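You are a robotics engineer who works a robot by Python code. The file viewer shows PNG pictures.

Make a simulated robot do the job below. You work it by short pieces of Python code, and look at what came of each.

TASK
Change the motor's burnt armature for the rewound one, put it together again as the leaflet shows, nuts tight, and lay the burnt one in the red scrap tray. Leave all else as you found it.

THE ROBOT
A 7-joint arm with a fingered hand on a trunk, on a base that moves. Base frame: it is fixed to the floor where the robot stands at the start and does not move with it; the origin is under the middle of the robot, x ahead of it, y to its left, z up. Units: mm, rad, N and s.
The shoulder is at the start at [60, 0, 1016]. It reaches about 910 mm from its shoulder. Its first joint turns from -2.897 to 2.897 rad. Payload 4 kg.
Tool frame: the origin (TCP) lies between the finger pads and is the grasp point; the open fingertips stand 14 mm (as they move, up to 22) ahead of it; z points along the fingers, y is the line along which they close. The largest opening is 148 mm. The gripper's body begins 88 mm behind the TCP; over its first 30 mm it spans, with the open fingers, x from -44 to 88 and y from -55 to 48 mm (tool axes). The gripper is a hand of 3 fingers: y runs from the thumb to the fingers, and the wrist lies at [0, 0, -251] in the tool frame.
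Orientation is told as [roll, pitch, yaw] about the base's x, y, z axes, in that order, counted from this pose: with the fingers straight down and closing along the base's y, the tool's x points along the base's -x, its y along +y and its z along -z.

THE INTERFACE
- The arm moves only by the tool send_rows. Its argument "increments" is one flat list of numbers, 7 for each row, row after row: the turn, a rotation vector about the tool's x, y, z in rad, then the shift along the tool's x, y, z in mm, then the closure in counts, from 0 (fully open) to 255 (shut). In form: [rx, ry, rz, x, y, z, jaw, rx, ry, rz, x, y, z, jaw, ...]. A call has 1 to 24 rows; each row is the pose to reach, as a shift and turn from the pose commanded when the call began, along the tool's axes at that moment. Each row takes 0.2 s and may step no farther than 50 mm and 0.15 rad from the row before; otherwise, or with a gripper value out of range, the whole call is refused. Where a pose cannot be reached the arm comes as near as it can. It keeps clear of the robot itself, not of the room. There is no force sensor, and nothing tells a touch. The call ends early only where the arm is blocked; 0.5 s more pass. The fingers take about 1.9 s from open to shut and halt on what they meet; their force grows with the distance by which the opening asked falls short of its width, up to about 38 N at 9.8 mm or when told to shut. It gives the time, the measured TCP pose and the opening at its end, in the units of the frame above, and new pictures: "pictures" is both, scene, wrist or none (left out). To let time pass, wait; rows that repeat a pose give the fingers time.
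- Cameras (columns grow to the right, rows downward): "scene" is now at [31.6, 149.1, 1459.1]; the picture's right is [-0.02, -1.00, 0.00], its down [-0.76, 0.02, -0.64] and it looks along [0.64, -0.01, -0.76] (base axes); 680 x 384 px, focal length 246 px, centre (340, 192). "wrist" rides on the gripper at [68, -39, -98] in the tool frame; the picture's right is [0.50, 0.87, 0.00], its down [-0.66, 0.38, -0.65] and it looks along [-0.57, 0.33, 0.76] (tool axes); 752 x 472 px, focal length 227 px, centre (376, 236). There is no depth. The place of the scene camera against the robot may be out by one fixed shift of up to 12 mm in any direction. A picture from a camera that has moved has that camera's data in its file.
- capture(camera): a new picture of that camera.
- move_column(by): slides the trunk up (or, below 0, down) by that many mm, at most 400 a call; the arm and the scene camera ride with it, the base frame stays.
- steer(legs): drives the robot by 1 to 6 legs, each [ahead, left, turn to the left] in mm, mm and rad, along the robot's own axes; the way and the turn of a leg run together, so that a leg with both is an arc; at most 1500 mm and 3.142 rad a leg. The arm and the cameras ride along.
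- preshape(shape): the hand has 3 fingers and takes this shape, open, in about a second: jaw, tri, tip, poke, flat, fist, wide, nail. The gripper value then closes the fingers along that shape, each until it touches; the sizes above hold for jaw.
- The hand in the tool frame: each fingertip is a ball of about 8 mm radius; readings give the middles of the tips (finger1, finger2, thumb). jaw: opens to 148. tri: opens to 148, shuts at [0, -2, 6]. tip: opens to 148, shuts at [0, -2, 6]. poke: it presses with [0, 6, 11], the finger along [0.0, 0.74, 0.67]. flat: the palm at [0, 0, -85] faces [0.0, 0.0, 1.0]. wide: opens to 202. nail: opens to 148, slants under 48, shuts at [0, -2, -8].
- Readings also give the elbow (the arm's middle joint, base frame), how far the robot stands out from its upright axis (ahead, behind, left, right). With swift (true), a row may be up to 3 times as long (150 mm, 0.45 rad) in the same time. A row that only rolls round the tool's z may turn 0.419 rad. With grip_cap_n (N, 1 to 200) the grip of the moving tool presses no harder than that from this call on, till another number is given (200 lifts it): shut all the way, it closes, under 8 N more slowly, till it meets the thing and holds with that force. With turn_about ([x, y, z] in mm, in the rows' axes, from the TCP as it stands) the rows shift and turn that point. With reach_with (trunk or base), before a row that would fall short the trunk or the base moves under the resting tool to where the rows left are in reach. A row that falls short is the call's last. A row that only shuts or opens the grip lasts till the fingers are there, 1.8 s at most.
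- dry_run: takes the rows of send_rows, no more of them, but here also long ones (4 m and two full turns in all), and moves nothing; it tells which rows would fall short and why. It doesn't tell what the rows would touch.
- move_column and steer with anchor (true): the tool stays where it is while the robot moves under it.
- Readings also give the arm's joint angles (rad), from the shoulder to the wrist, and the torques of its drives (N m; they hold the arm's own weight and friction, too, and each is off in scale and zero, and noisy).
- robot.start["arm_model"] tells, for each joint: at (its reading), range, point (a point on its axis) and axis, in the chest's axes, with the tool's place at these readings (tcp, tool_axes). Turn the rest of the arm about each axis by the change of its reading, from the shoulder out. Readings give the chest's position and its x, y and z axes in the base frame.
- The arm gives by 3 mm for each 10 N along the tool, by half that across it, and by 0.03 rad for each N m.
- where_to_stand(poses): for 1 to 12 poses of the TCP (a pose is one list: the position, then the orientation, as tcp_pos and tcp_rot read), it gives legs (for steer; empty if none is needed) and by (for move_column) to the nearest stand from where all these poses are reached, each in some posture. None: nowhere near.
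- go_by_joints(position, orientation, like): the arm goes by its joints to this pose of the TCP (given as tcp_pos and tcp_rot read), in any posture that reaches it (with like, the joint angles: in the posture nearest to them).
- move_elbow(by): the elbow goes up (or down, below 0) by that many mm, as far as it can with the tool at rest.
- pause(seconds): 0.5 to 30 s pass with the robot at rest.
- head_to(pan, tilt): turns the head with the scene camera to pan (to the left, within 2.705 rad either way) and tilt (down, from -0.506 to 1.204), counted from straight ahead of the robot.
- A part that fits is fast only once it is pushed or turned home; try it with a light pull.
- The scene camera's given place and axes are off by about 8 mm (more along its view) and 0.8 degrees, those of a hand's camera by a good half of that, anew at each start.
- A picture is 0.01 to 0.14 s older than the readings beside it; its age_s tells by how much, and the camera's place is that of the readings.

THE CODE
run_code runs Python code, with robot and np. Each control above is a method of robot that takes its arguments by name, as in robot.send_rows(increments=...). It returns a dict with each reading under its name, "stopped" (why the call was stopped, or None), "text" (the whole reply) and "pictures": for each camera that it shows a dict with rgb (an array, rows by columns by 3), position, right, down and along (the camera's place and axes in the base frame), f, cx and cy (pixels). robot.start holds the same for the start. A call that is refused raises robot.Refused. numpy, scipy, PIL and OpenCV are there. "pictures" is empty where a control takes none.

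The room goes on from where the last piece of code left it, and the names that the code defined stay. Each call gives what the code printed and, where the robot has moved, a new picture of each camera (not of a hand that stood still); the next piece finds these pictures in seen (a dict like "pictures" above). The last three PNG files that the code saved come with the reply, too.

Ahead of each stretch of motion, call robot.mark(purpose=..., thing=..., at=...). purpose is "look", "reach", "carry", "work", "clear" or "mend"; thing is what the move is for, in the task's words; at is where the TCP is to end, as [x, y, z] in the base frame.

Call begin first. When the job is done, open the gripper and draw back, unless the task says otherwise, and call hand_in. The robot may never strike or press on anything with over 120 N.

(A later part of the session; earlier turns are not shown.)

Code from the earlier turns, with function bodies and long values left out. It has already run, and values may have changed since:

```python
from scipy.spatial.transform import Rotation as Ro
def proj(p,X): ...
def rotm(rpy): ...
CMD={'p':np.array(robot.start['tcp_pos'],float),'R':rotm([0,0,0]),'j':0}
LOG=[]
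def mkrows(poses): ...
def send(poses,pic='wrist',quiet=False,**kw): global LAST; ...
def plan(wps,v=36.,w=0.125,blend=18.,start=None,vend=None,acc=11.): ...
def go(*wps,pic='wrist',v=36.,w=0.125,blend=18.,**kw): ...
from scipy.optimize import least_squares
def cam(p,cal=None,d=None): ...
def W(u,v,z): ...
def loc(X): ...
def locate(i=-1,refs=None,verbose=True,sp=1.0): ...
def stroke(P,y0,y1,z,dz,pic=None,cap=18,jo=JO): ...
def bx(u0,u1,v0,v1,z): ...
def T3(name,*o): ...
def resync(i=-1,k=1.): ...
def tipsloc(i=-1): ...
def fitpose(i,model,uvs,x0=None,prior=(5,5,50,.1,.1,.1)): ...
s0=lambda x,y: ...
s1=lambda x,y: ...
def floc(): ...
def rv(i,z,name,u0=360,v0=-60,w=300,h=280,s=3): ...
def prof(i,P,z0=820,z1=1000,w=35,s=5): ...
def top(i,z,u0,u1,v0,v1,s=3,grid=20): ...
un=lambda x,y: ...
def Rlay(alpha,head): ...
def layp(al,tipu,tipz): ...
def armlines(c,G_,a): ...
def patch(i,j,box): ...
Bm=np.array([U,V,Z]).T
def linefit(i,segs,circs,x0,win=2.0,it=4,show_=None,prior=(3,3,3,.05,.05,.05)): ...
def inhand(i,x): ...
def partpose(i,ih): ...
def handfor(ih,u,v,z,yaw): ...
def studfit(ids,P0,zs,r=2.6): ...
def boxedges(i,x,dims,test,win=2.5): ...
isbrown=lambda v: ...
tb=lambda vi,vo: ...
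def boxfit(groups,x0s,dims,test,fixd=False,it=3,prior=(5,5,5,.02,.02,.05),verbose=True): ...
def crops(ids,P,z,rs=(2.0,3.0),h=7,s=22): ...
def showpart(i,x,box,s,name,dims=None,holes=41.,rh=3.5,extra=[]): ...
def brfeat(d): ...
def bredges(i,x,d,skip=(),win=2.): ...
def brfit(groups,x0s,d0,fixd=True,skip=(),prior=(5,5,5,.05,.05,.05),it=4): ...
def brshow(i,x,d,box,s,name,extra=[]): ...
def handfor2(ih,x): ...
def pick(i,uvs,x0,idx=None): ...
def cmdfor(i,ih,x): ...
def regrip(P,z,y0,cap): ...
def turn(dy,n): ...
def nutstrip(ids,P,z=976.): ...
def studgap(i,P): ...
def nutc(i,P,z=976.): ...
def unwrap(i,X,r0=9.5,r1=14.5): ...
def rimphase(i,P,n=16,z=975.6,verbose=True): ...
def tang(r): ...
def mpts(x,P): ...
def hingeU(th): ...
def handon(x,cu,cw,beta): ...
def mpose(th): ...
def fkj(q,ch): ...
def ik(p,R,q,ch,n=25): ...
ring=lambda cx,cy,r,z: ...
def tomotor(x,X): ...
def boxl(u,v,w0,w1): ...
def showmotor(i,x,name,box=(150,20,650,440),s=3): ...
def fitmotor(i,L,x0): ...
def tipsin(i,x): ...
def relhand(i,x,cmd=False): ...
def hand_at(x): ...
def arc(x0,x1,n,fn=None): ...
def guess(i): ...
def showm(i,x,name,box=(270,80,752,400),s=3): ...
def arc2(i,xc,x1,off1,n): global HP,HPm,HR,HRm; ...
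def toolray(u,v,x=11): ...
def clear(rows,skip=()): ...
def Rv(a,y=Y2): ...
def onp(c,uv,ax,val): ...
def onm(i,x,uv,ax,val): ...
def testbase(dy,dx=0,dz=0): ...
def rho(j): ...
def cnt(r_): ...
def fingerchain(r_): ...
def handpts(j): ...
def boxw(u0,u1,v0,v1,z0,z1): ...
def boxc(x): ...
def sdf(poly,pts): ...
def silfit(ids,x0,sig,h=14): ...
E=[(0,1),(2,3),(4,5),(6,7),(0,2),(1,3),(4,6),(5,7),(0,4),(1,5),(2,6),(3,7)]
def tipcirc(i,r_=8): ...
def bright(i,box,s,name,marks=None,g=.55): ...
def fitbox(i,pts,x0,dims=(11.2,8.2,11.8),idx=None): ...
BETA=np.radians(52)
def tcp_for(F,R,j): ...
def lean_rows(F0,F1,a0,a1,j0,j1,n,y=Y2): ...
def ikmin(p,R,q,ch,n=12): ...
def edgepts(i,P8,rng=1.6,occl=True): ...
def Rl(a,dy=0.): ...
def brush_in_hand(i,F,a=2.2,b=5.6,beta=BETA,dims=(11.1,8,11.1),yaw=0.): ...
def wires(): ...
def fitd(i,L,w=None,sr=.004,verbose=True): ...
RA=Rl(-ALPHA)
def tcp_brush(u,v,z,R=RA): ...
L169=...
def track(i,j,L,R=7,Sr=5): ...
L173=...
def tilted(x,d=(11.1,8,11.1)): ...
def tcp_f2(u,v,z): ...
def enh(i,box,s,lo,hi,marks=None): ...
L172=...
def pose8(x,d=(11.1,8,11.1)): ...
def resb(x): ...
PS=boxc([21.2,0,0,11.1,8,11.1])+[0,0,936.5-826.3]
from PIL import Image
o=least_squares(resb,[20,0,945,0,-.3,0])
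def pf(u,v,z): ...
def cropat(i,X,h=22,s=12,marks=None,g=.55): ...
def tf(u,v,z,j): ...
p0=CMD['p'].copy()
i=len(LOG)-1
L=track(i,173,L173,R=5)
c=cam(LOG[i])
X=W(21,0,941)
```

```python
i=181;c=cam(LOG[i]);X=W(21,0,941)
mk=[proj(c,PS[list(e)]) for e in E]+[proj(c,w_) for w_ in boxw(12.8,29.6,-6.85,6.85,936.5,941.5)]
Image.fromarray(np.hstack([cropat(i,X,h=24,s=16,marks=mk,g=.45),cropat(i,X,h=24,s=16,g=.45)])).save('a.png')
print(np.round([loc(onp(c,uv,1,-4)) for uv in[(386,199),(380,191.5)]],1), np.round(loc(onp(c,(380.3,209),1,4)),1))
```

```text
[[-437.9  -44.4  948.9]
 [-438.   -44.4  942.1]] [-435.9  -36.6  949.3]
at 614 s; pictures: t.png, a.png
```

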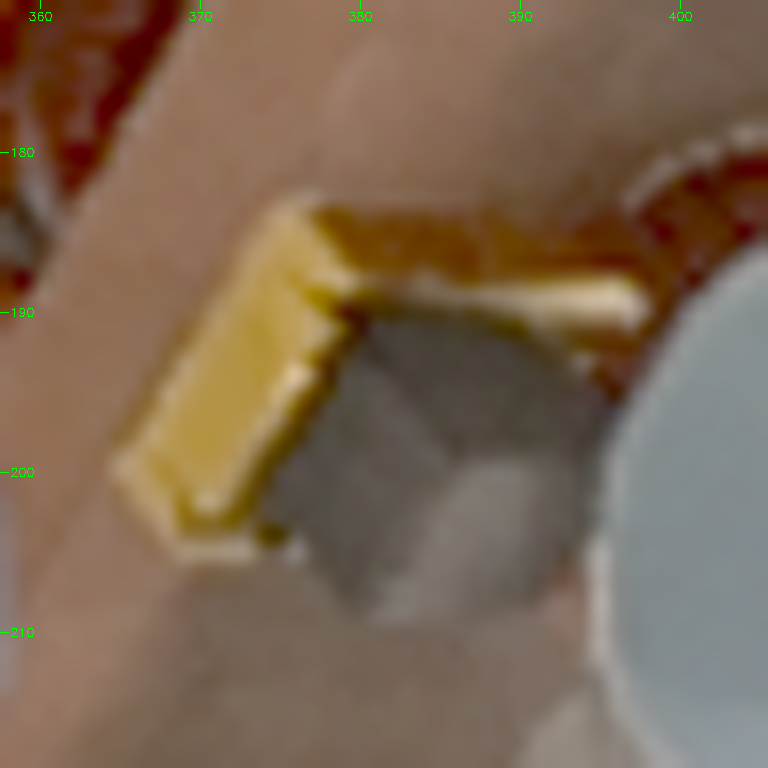

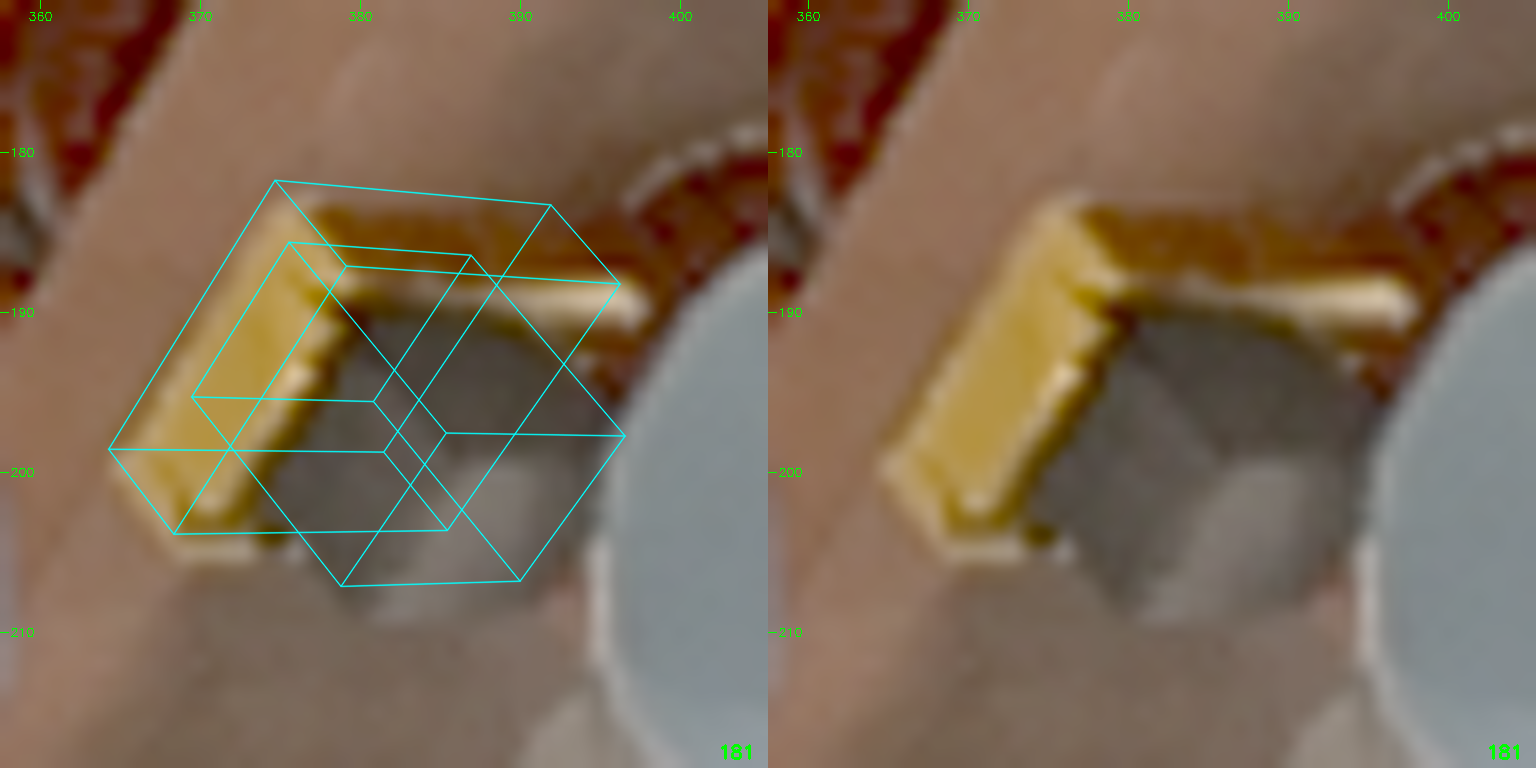

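```python
RB=Rl(BETA)
Fh=W(106,203.7,858)
wps=[(W(58,14,976),Rl(-.6),205),(W(85,85,962),Rl(-.1),198),(W(104,172,915),Rl(.5),193),(tcp_for(Fh,RB,193),RB,193,20)]
rows=plan(wps);print(len(rows),clear(rows))
print(robot.dry_run(increments=mkrows(rows[:24]))['text'])
for i in range(160,168): print(i,loc(LOG[i]['cp']).round(1),loc(LOG[i]['tp']).round(1),LOG[i]['tips'].tolist(),'d' in LOG[i] and (Bm.T@LOG[i]['d'][:3]).round(1))
```

```text
16 {'foot': (53.9, 15), 'body': (35.1, 0), 'plate': (27.8, 0), 'caps': (14.1, 0), 'brk': (13.4, 0), 'shaft': (28.1, 0), 'nutR': (22.0, 0), 'studL': (31.5, 0), 'capac': (75.6, 12), 'peg': (134.1, 0), 'bearing': (133.7, 0), 'mat': (24.3, 15), 'fan': (40.0, 15), 'nutL': (63.6, 15), 'leaf': (8.1, 0)}
every row is in reach
fingertips at the last pose, as now bent (base frame): [[472.0, 387.0, 860.0], [461.0, 419.0, 860.0], [484.0, 409.0, 884.0]]
160 [122.  150.  841.7] [120.2 150.1 842.2] [[18.4, 11.8, 6.8], [-18.5, 10.9, 6.2], [0.2, -21.7, 5.8]] False
161 [ 98.6 151.8 854.9] [ 97.2 151.6 855.6] [[18.4, 11.8, 6.8], [-18.5, 10.9, 6.2], [0.2, -21.7, 5.8]] [ 1.6  0.4 -0.3]
162 [112.2 150.3 845.7] [112.4 149.8 843.6] [[14.7, 9.1, 6.3], [-15.4, 8.3, 5.6], [-0.1, -17.5, 6.0]] [0.9 0.1 0.6]
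163 [111.7 150.6 876.5] [111.4 150.  876.4] [[9.7, 3.3, 3.8], [-10.0, 3.4, 3.2], [0.3, -8.3, 1.5]] [ 1.4 -0.4 -0. ]
164 [111.7 150.6 846.5] [110.8 151.3 845.1] [[10.2, 4.1, 4.1], [-10.7, 5.0, 3.9], [0.5, -11.3, 2.8]] [ 1.6 -0.3  0.7]
165 [111.7 150.6 846.5] [110.8 151.3 845.1] [[11.2, 4.9, 5.8], [-10.9, 6.4, 4.8], [0.0, -12.5, 4.0]] [ 1.6 -0.3  0.7]
166 [111.7 150.6 843.5] [110.  150.8 842.2] [[11.2, 4.9, 5.8], [-10.9, 6.4, 4.8], [0.0, -12.5, 4.0]] [ 1.8 -0.7  1.8]
167 [111.7 150.6 860.5] [110.6 150.7 859.6] [[11.2, 4.9, 5.8], [-10.9, 6.4, 4.8], [0.0, -12.5, 4.0]] [ 1.8 -0.   0.8]
at 614 s; pictures: scene, wrist
```

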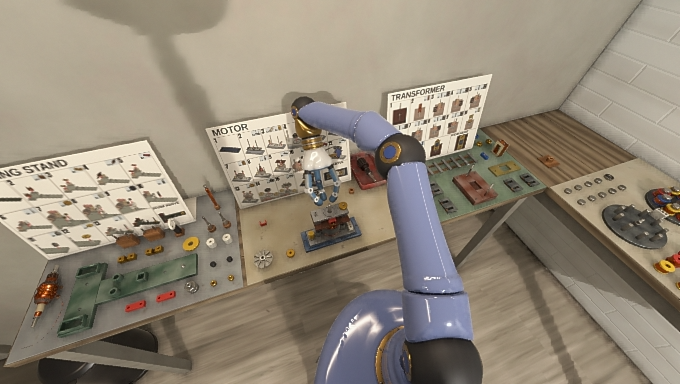

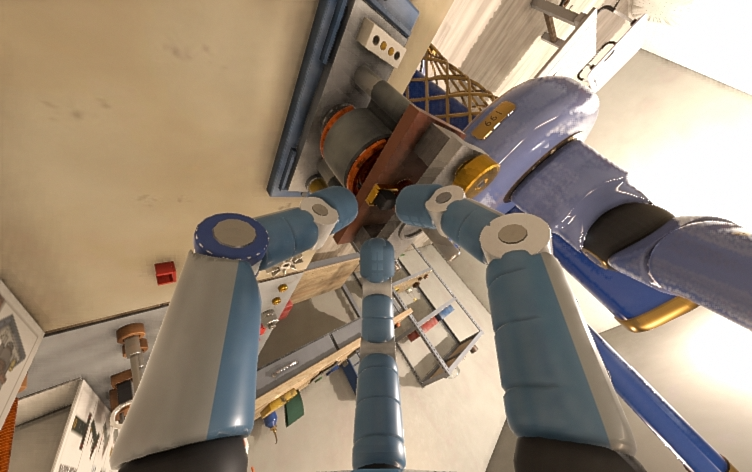

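```python
wps=[(W(57,16,976),Rl(-.55),205),(W(85,85,962),Rl(-.1),198),(W(104,172,915),Rl(.5),190),(tcp_for(Fh,RB,188),RB,188,20)]
rows=plan(wps);print(len(rows),clear(rows))
robot.mark(purpose='mend',thing='back brush cap',at=rows[-1][0].round(1).tolist())
send(rows);i=len(LOG)-1;locate(i)
c=cam(LOG[i]);X=W(114.7,203.7,833)
mk=[proj(c,w_) for w_ in boxw(107.3,122,193.6,213.9,826.3,839.9)]
Image.fromarray(np.hstack([cropat(i,X,h=34,s=11,marks=mk,g=.7),cropat(i,X,h=34,s=11,g=.7)])).save('a.png')
```

```text
16 {'foot': (53.6, 15), 'body': (32.8, 0), 'plate': (25.9, 0), 'caps': (12.3, 0), 'brk': (11.3, 0), 'shaft': (26.8, 0), 'nutR': (20.0, 0), 'studL': (30.8, 0), 'capac': (75.2, 12), 'peg': (132.6, 0), 'bearing': (133.1, 0), 'mat': (24.3, 15), 'fan': (40.4, 15), 'nutL': (64.0, 15), 'leaf': (10.0, 0)}
t 617.2 pos [469.3, 404.3, 871.6] rot [-0.907, -0.001, 1.893] w 37.5 stop None 
 cmd [469.91 403.49 873.13] [-0.908, -0.0, 1.89] 188.0 tips [[22.7, 13.3, 5.9], [-23.1, 13.8, 6.4], [0.0, -26.9, 7.0]] 
 q [-0.564, 0.812, 0.525, 2.028, -2.173, 0.911, -0.665] tau [-0.15, -14.19, 2.47, -3.65, -0.52, 0.79, -0.01]
 pic 182
 pic 182 n 39 err 0.51 TCP loc [110.27 203.74 873.5 ] minus cmd [0.06 0.04 0.37] rpy [-0.9059, -0.0012, 1.8925]
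at 617 s; pictures: scene, wrist, t.png, a.png
```

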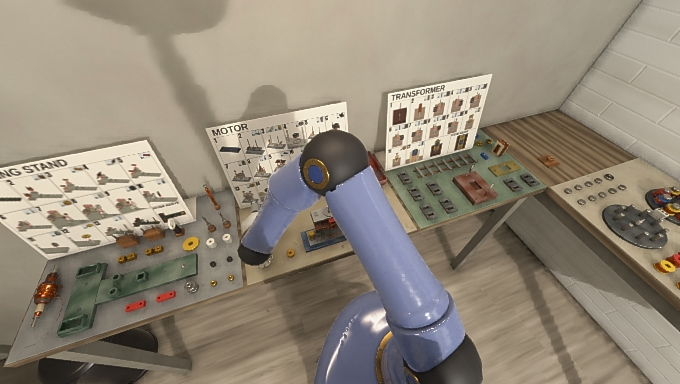

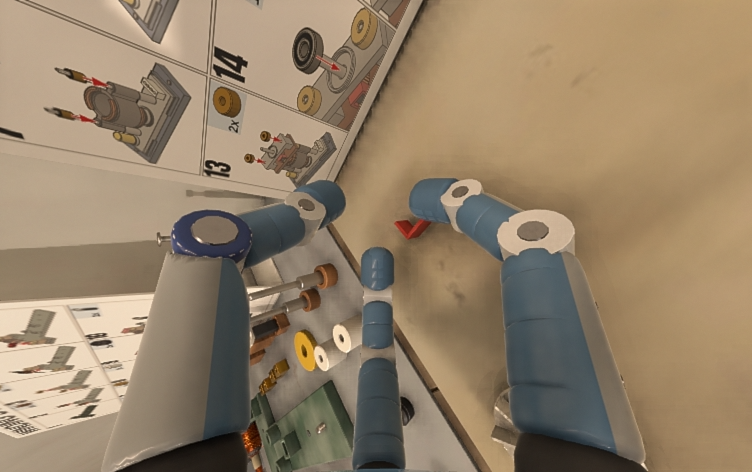

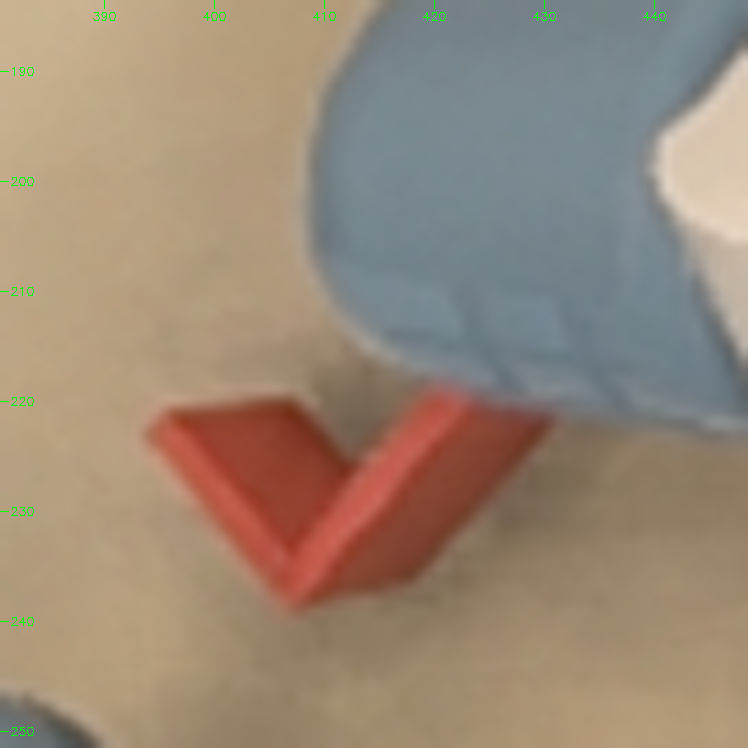

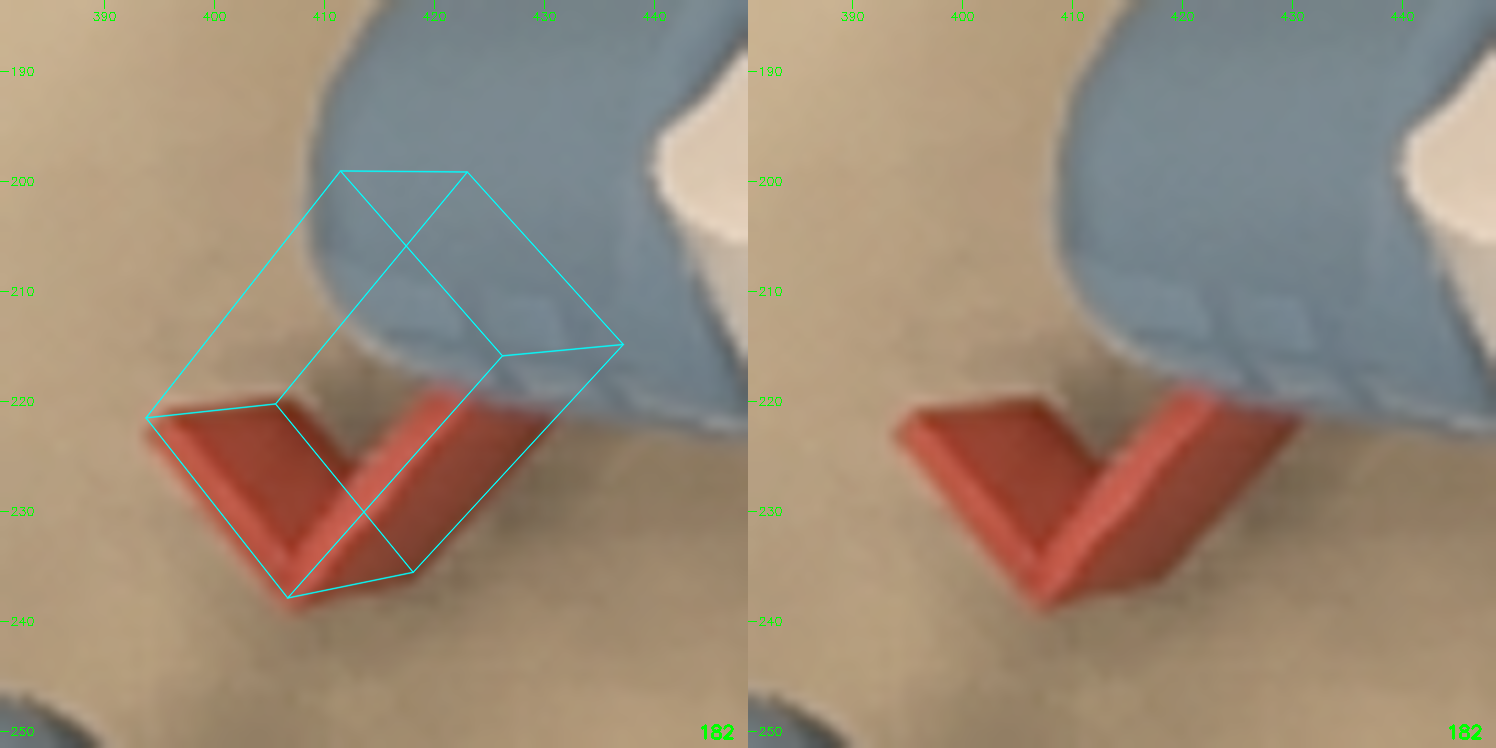

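```python
Fg=W(113.5,203.9,837.0);pg=tcp_for(Fg,RB,210)-Bm@[.4,0,-.2]
robot.mark(purpose='mend',thing='back brush cap',at=pg.round(1).tolist())
go((pg+[0,0,8],RB,198,10),(pg,RB,199,4),v=10,blend=4);i=len(LOG)-1;locate(i);print(tipsloc(i))
c=cam(LOG[i]);X=W(114.7,203.7,833)
mk=[proj(c,w_) for w_ in boxw(107.3,122,193.6,213.9,826.3,839.9)]+tipcirc(i)
Image.fromarray(np.hstack([cropat(i,X,h=44,s=9,marks=mk,g=.7),cropat(i,X,h=44,s=9,g=.7)])).save('a.png')
```

```text
t 618.6 pos [473.4, 403.8, 848.5] rot [-0.907, -0.001, 1.893] w 31.3 stop None 
 cmd [474.43 405.2  849.41] [-0.908, -0.0, 1.89] 199.0 tips [[20.4, 11.4, 5.8], [-20.8, 12.6, 5.2], [-0.4, -25.4, 6.1]] 
 q [-0.574, 0.88, 0.506, 1.998, -2.224, 0.932, -0.63] tau [0.25, -14.98, 2.67, -3.71, -0.5, 0.76, 0.0]
 pic 183
 pic 183 n 12 err 0.3 TCP loc [114.41 203.29 849.64] minus cmd [-0.62 -0.61  0.23] rpy [-0.9073, -0.0005, 1.8928]
[[112.02 182.88 837.08]
 [110.68 224.08 836.52]
 [134.86 203.74 865.9 ]]
at 619 s; pictures: scene, wrist, t.png, a.png
```

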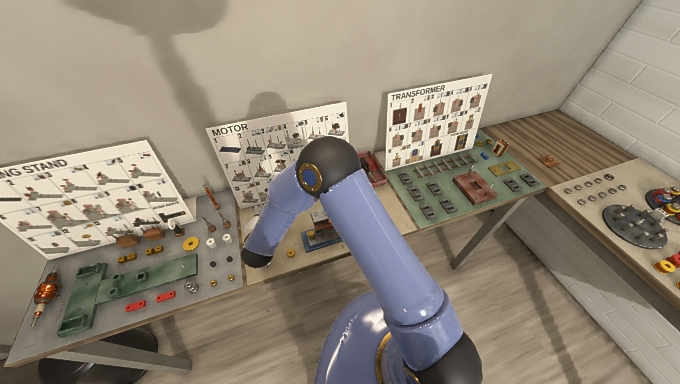

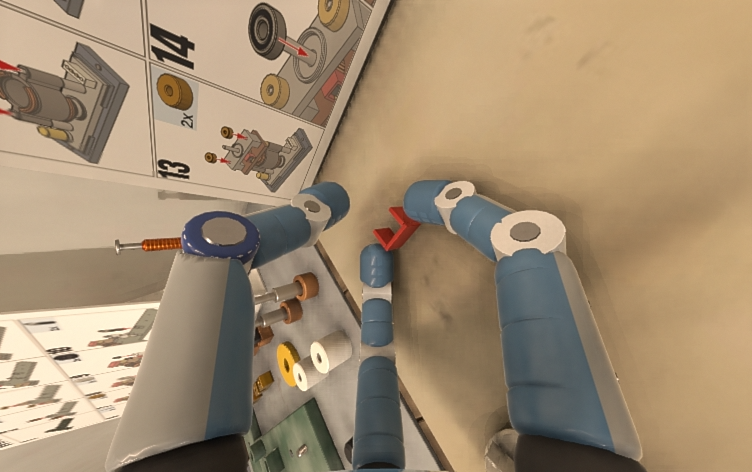

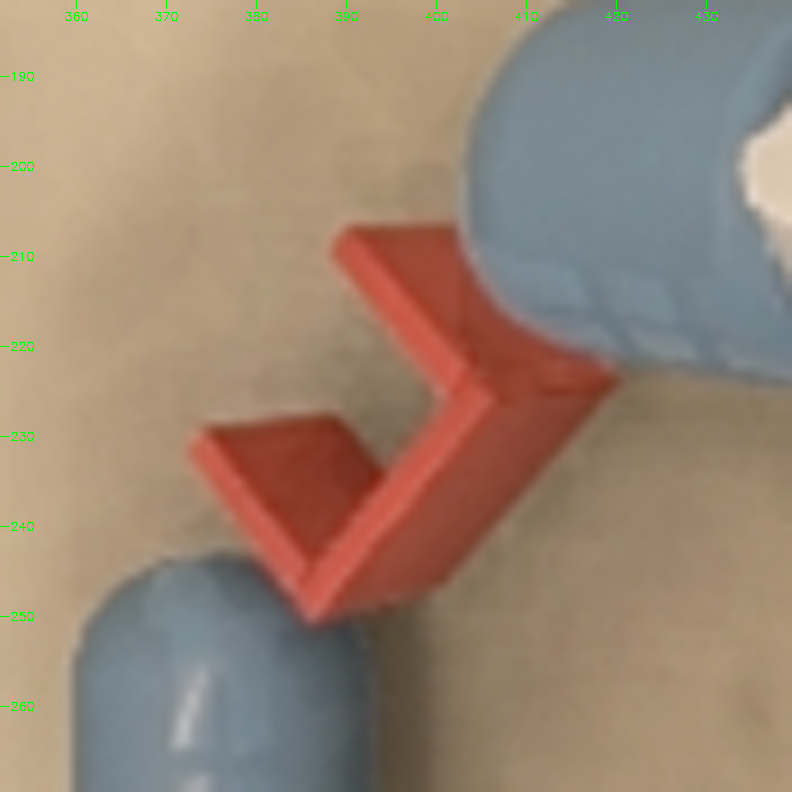

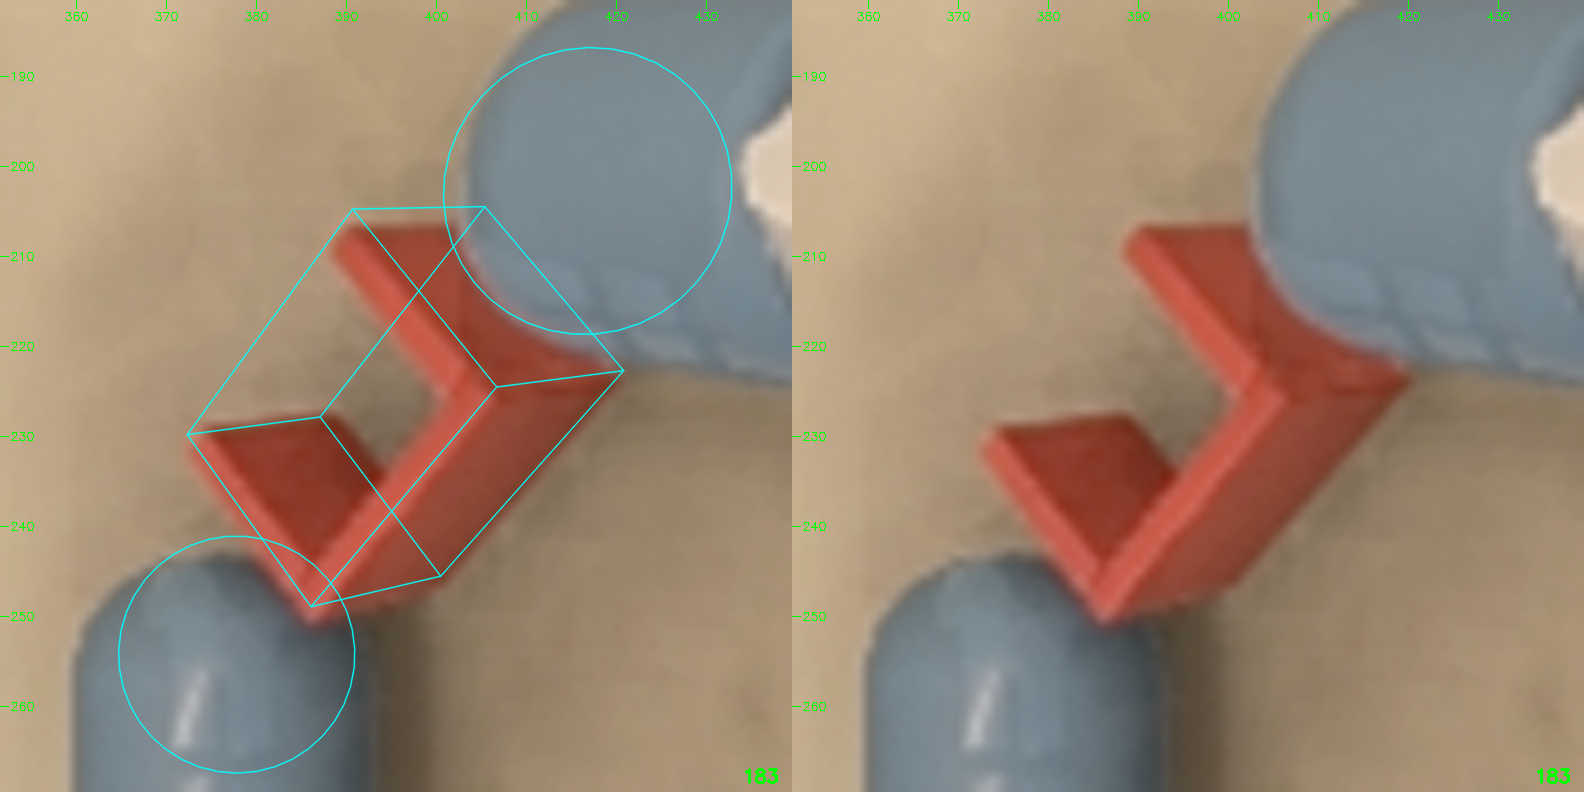

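```python
i=183;c=cam(LOG[i])
Xc=np.array([(107.3,213.9,839.9),(107.3,193.6,839.9),(107.3,213.9,826.3),(107.3,193.6,826.3),(122,213.4,839.9),(122,194.1,839.9)])
uv=np.array([(386.4,250.7),(406.7,225.5),(400.8,246.5),(420.8,223.7),(372.4,231),(390,206.5)])
def f(x):
    P=Ro.from_rotvec([0,0,x[3]]).apply(Xc-[114.7,203.7,0])+[114.7,203.7,0]+x[:3]
    return np.r_[(proj(c,np.array([W(*p) for p in P]))-uv).ravel(),x[2]*.5]
oo=least_squares(f,np.zeros(4));print(oo.x,oo.fun.round(1))
```

```text
[-0.74  0.3   0.37  0.02] [-0.1 -0.3 -0.   0.  -0.   0.4  0.  -0.1  0.3 -0.1 -0.1  0.2  0.2]
at 619 s; pictures: none, as the robot has not moved
```

```python
p1=CMD['p']+Bm@[.2,.4,-1.2]
robot.mark(purpose='mend',thing='back brush cap',at=p1.round(1).tolist())
send([(p1,RB,206),(p1,RB,213),(p1,RB,217),(p1,RB,217)],grip_cap_n=3);i=len(LOG)-1;locate(i);print(tipsloc(i))
c=cam(LOG[i]);X=W(114.7,203.7,833)
mk=[proj(c,w_) for w_ in boxw(106.6,121.3,193.9,214.2,826.7,840.3)]+tipcirc(i)
Image.fromarray(np.hstack([cropat(i,X,h=44,s=9,marks=mk,g=.7),cropat(i,X,h=44,s=9,g=.7)])).save('a.png')
```

```text
t 620.3 pos [472.0, 406.6, 847.3] rot [-0.907, -0.001, 1.893] w 26.0 stop None 
 cmd [474.49 405.64 848.21] [-0.908, -0.0, 1.89] 217 tips [[17.4, 9.6, 5.7], [-17.4, 9.1, 4.9], [-0.1, -18.7, 4.5]] 
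 q [-0.576, 0.883, 0.506, 1.995, -2.222, 0.932, -0.632] tau [0.18, -14.88, 2.63, -3.52, -0.46, 0.73, -0.01]
 pic 184
 pic 184 n 9 err 1.13 TCP loc [115.09 204.53 849.11] minus cmd [-0.14  0.23  0.9 ] rpy [-0.9075, -0.0015, 1.8909]
[[113.69 187.15 838.01]
 [113.33 221.95 838.95]
 [130.15 204.63 861.08]]
at 620 s; pictures: scene, wrist, t.png, a.png
```

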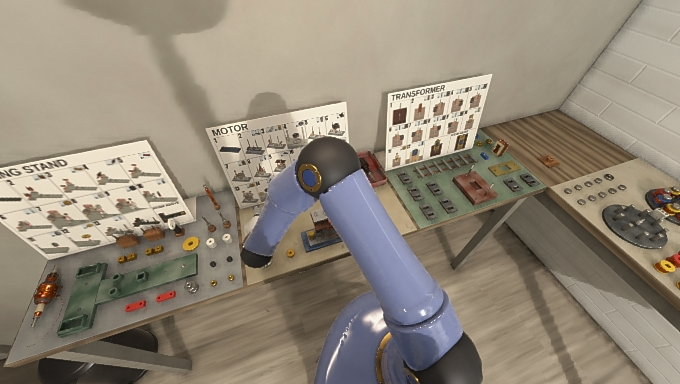

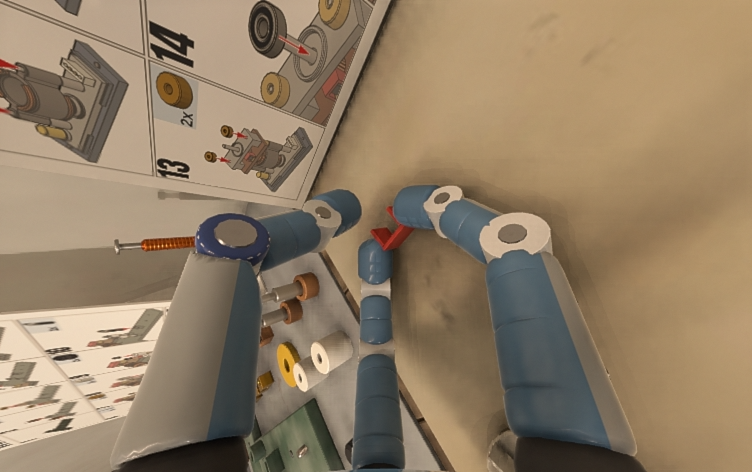

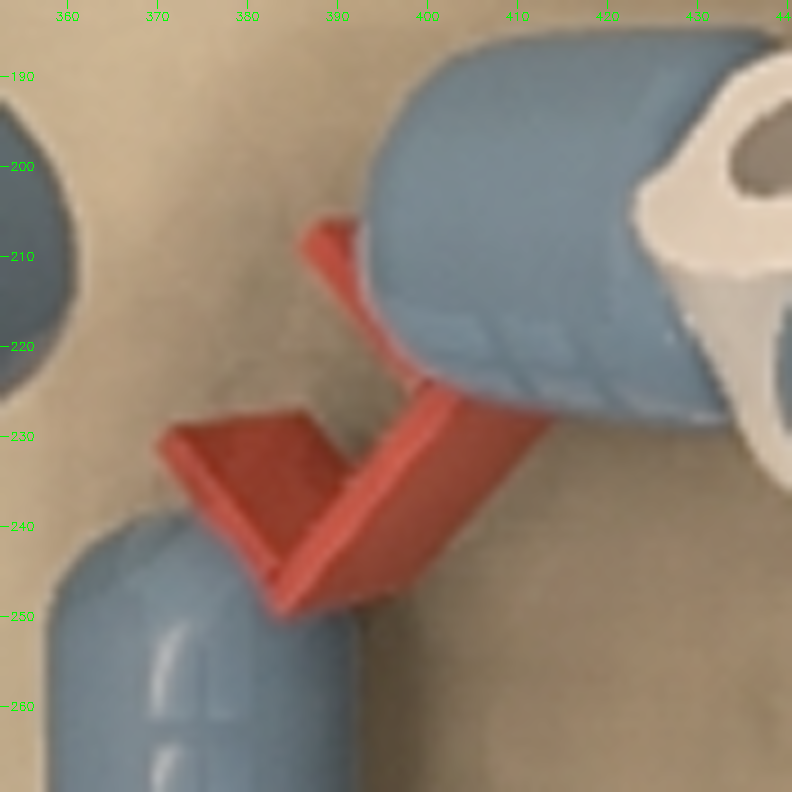

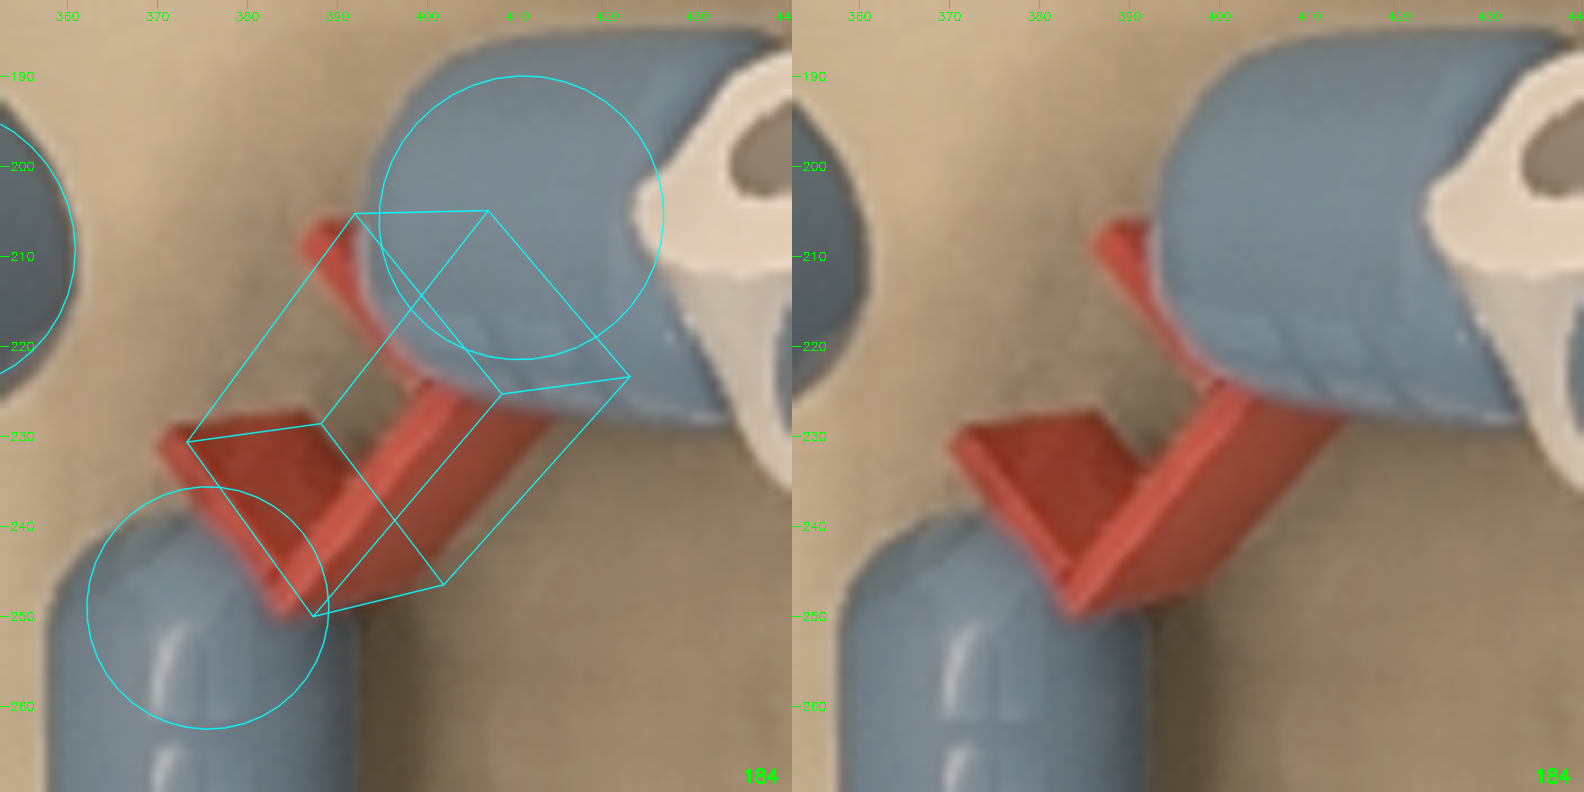

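```python
robot.mark(purpose='mend',thing='back brush cap',at=W(112,192,890).round(1).tolist())
go((CMD['p']+[0,0,14],RB,217,6),(W(112,192,890),Rl(.75),217),v=18,blend=6);i=len(LOG)-1
def fixcrop(i,box=(350,185,440,270),s=9,marks=None):
    bright(i,box,s,'t.png',marks,g=.7);return np.array(Image.open('t.png'))
Image.fromarray(np.hstack([fixcrop(184),fixcrop(i)])).save('a.png')
```

```text
t 621.8 pos [473.3, 392.9, 891.0] rot [-0.753, 0.001, 1.895] w 26.0 stop None 
 cmd [475.28 392.95 890.  ] [-0.75, -0.0, 1.89] 217.0 tips [[15.8, 8.6, 5.3], [-17.4, 9.1, 4.9], [-0.1, -18.7, 4.5]] 
 q [-0.51, 0.707, 0.531, 1.986, -1.897, 0.7, -0.939] tau [-0.24, -14.19, 2.51, -4.58, -0.5, 0.42, 0.02]
 pic 185
at 622 s; pictures: scene, wrist, t.png, a.png
```

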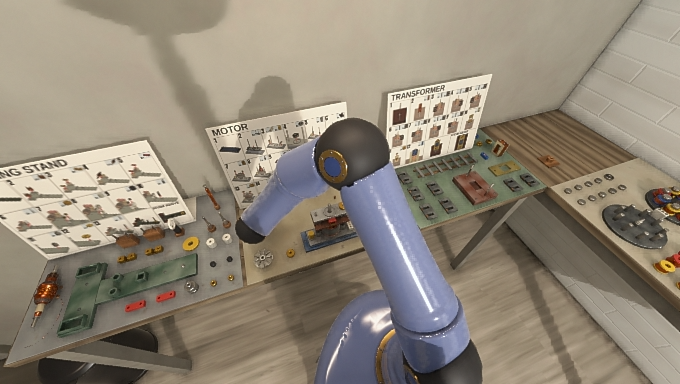

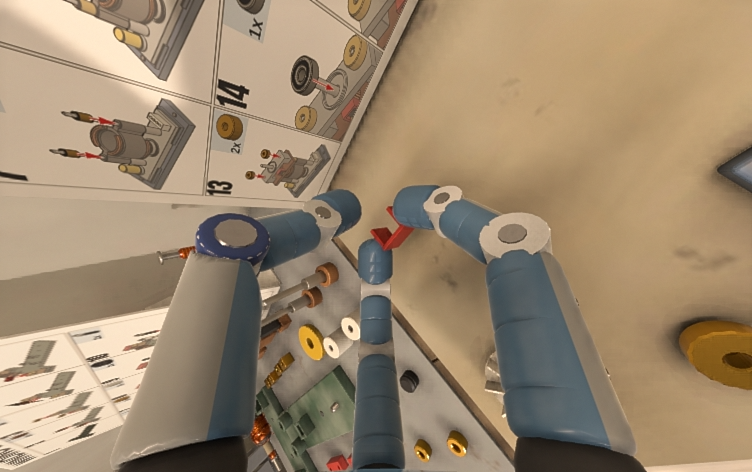

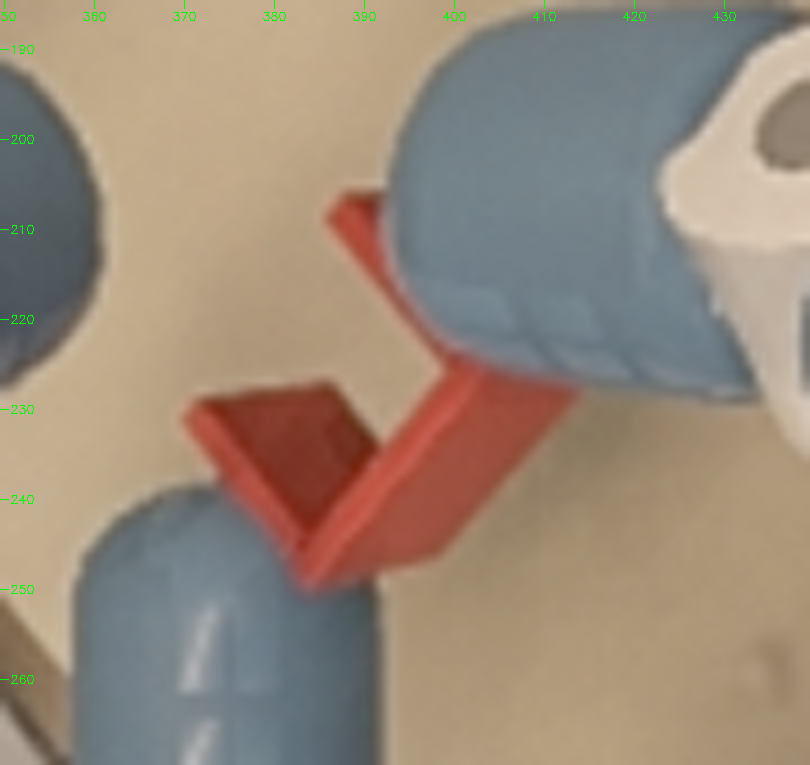

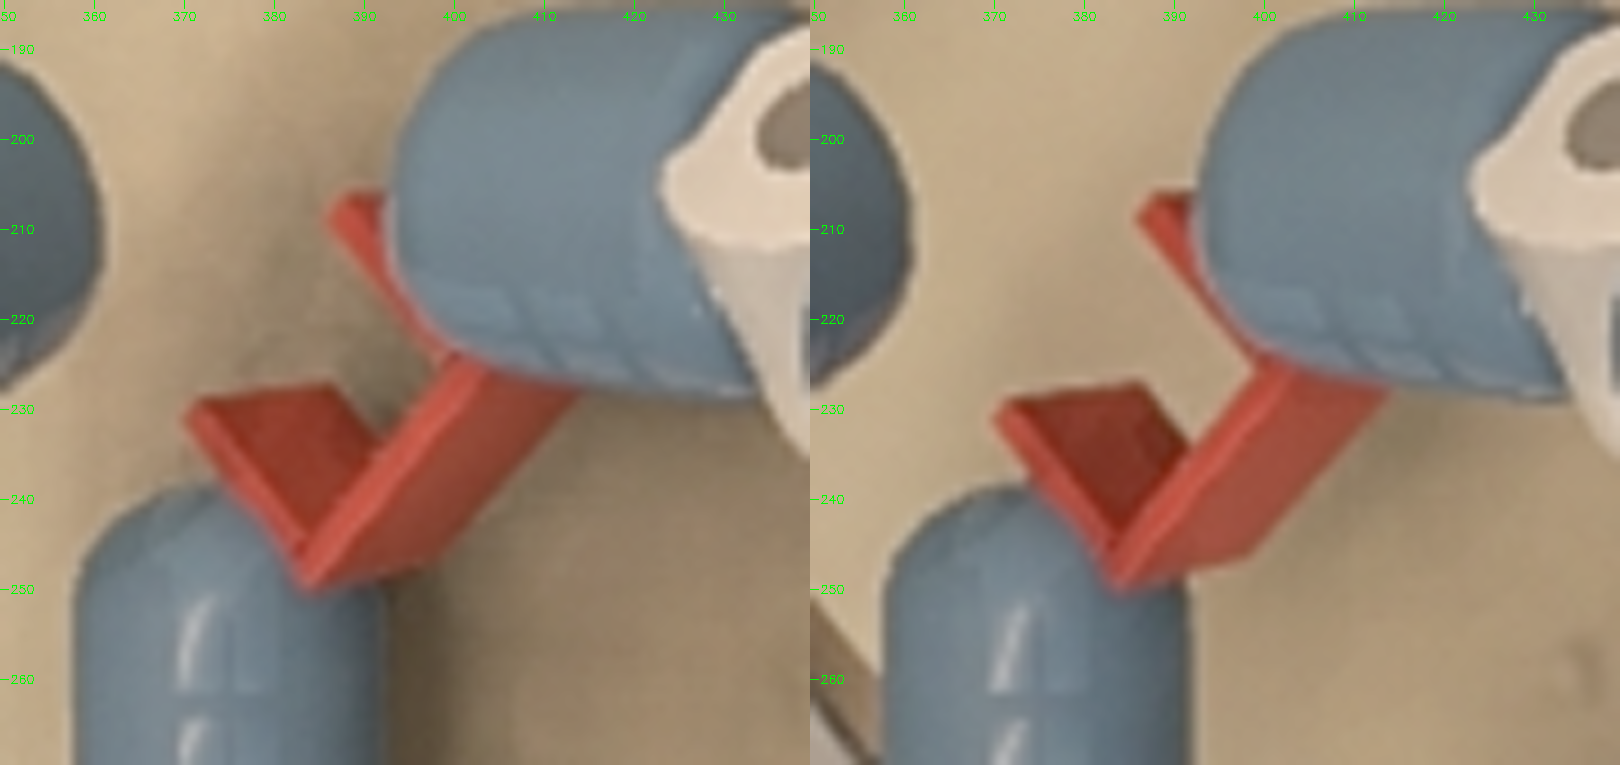

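```python
KX=np.array([(0,10.15,0),(-13.6,10.15,0),(0,9.65,-14.7),(-13.6,7.65,-14.7),(0,7.65,-14.7),(0,-9.65,-14.7),(0,-7.65,-14.7)])
Kuv=np.array([(383.8,250.2),(398.3,246.2),(369.8,230.9),(386.3,227),(371.8,228.7),(387.7,206),(385.7,208.7)])
def capw(i,x,X):
    p=LOG[i];d=p.get('d',np.zeros(6));Rt=Ro.from_rotvec(d[3:]).as_matrix()@rotm(p['tr'])
    return p['tp']+d[:3]+(Ro.from_rotvec(x[3:]).apply(X)+x[:3])@(Rt@RA.T@Bm).T
def fcap(x): return np.r_[(proj(cam(LOG[185]),capw(185,x,KX))-Kuv).ravel()/.3,(x[1]-.3)/.5,x[3:]/.04]
oc=least_squares(fcap,[-8,0,8,0,0,0]);KC=oc.x;print(KC.round(3),oc.fun.round(1))
print('tips rel TCP in RA',[(Bm.T@RA@t).round(1) for t in LOG[185]['tips']])
def capwires(i,x):
    o_=[]
    for b in[(-13.6,0,-10.15,10.15,-2.4,0),(-13.6,0,7.65,9.65,-14.7,-2.4),(-13.6,0,-9.65,-7.65,-14.7,-2.4)]:
        P8=np.array([[b[a],b[2+c_],b[4+h]] for a in(0,1) for c_ in(0,1) for h in(0,1)]);o_+=[capw(i,x,P8[list(e)]) for e in E]
    return o_
wps=[(W(104,140,925),Rl(.4),217),(W(85,80,964),Rl(-.1),217),(W(58,12,972),Rl(-.55),217),(W(55,.5,955),RA,217,10)]
rows=plan(wps);print(len(rows),clear(rows));print(robot.dry_run(increments=mkrows(rows[:24]))['text'])
```

```text
[-7.99  0.54  7.34  0.03 -0.02 -0.03] [ 1.1  0.1 -0.2  2.   0.7 -0.4 -0.2 -1.2 -0.3 -1.  -0.6  0.1 -0.4  0.3
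  0.5  0.7 -0.5 -0.7]
tips rel TCP in RA [array([-10. , -15.8,   1.1]), array([-10.2,  17.4,   1.7]), array([ 12. ,   0.1, -15.1])]
16 {'foot': (67.3, 0), 'body': (23.7, 15), 'plate': (16.2, 15), 'caps': (9.3, 15), 'brk': (16.0, 15), 'shaft': (33.1, 14), 'nutR': (24.9, 15), 'studL': (37.1, 13), 'capac': (76.6, 2), 'peg': (117.9, 15), 'bearing': (118.4, 15), 'mat': (47.4, 0), 'fan': (66.1, 0), 'nutL': (88.2, 0), 'leaf': (0.9, 15)}
every row is in reach
fingertips at the last pose, as now bent (base frame): [[476.0, 175.0, 956.0], [465.0, 206.0, 956.0], [491.0, 197.0, 940.0]]
at 622 s; pictures: scene, wrist
```

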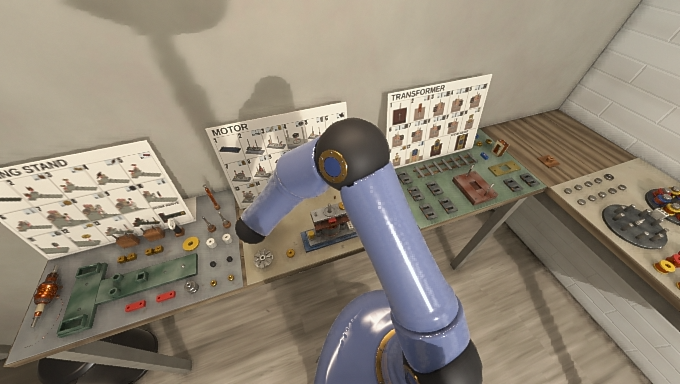

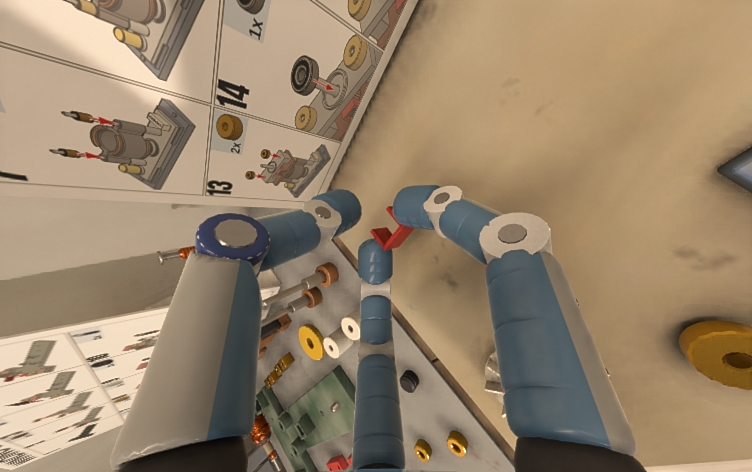

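```python
wps=[(W(104,140,925),Rl(.4),217),(W(85,80,964),Rl(-.1),217),(W(57,10,970),Rl(-.55),217,22),(W(51.5,.1,952),RA,217,10)]
rows=plan(wps,v=32,w=.11);print(len(rows),clear(rows))
robot.mark(purpose='mend',thing='back brush cap',at=rows[-1][0].round(1).tolist())
send(rows);i=len(LOG)-1
L=track(i,169,L169,R=5);fitd(i,L);print(tipsloc(i));print([loc(p).round(1) for p in capw(i,KC,KX)])
c=cam(LOG[i])
bright(i,(320,110,490,290),6,'b.png',[proj(c,w_) for w_ in wires()])
Image.fromarray(np.hstack([fixcrop(i,marks=[proj(c,w_) for w_ in capwires(i,KC)]),fixcrop(i)])).save('a.png')
```

```text
16 {'foot': (67.4, 0), 'body': (19.5, 15), 'plate': (11.8, 15), 'caps': (6.0, 15), 'brk': (12.5, 15), 'shaft': (30.8, 14), 'nutR': (22.1, 15), 'studL': (35.7, 14), 'capac': (76.6, 2), 'peg': (115.5, 15), 'bearing': (116.9, 15), 'mat': (47.7, 0), 'fan': (66.3, 0), 'nutL': (88.4, 0), 'leaf': (4.3, 15)}
t 625.5 pos [478.0, 190.2, 951.0] rot [0.665, 0.0, 1.891] w 25.8 stop None 
 cmd [478.02 191.75 952.  ] [0.663, 0.0, 1.89] 217.0 tips [[15.8, 8.6, 5.3], [-17.4, 9.1, 4.9], [-0.1, -18.7, 4.5]] 
 q [-0.049, 1.114, 0.829, 1.004, -0.482, 1.899, -2.7] tau [-0.3, -18.25, 3.99, -4.25, 0.22, 0.54, 0.07]
 pic 186
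  lost (29.6, -51.56, 928.6) 0.81
 d [-3.04  0.4   1.28] [-0.0056, -0.0115, -0.0088] TCP [ 47.95  -0.97 952.28] minus cmd [-3.55 -1.07  0.28] 
 res [[0.0, 0.5], [-0.3, 0.0], [1.2, -0.2], [0.6, 0.2], [-0.2, -0.2], [-0.4, -0.2], [-0.4, -2.0], [-1.3, 1.0]]
[[ 37.78 -16.69 953.39]
 [ 37.88  16.52 953.83]
 [ 60.06  -1.05 937.34]]
[array([ 40.3,   9.8, 959.8]), array([ 26.7,  10.3, 959.4]), array([ 40.7,   9.6, 945.1]), array([ 27. ,   8.1, 944.6]), array([ 40.6,   7.6, 945. ]), array([ 40. ,  -9.7, 944.6]), array([ 40. ,  -7.7, 944.7])]
at 625 s; pictures: scene, wrist, b.png, t.png, a.png
```

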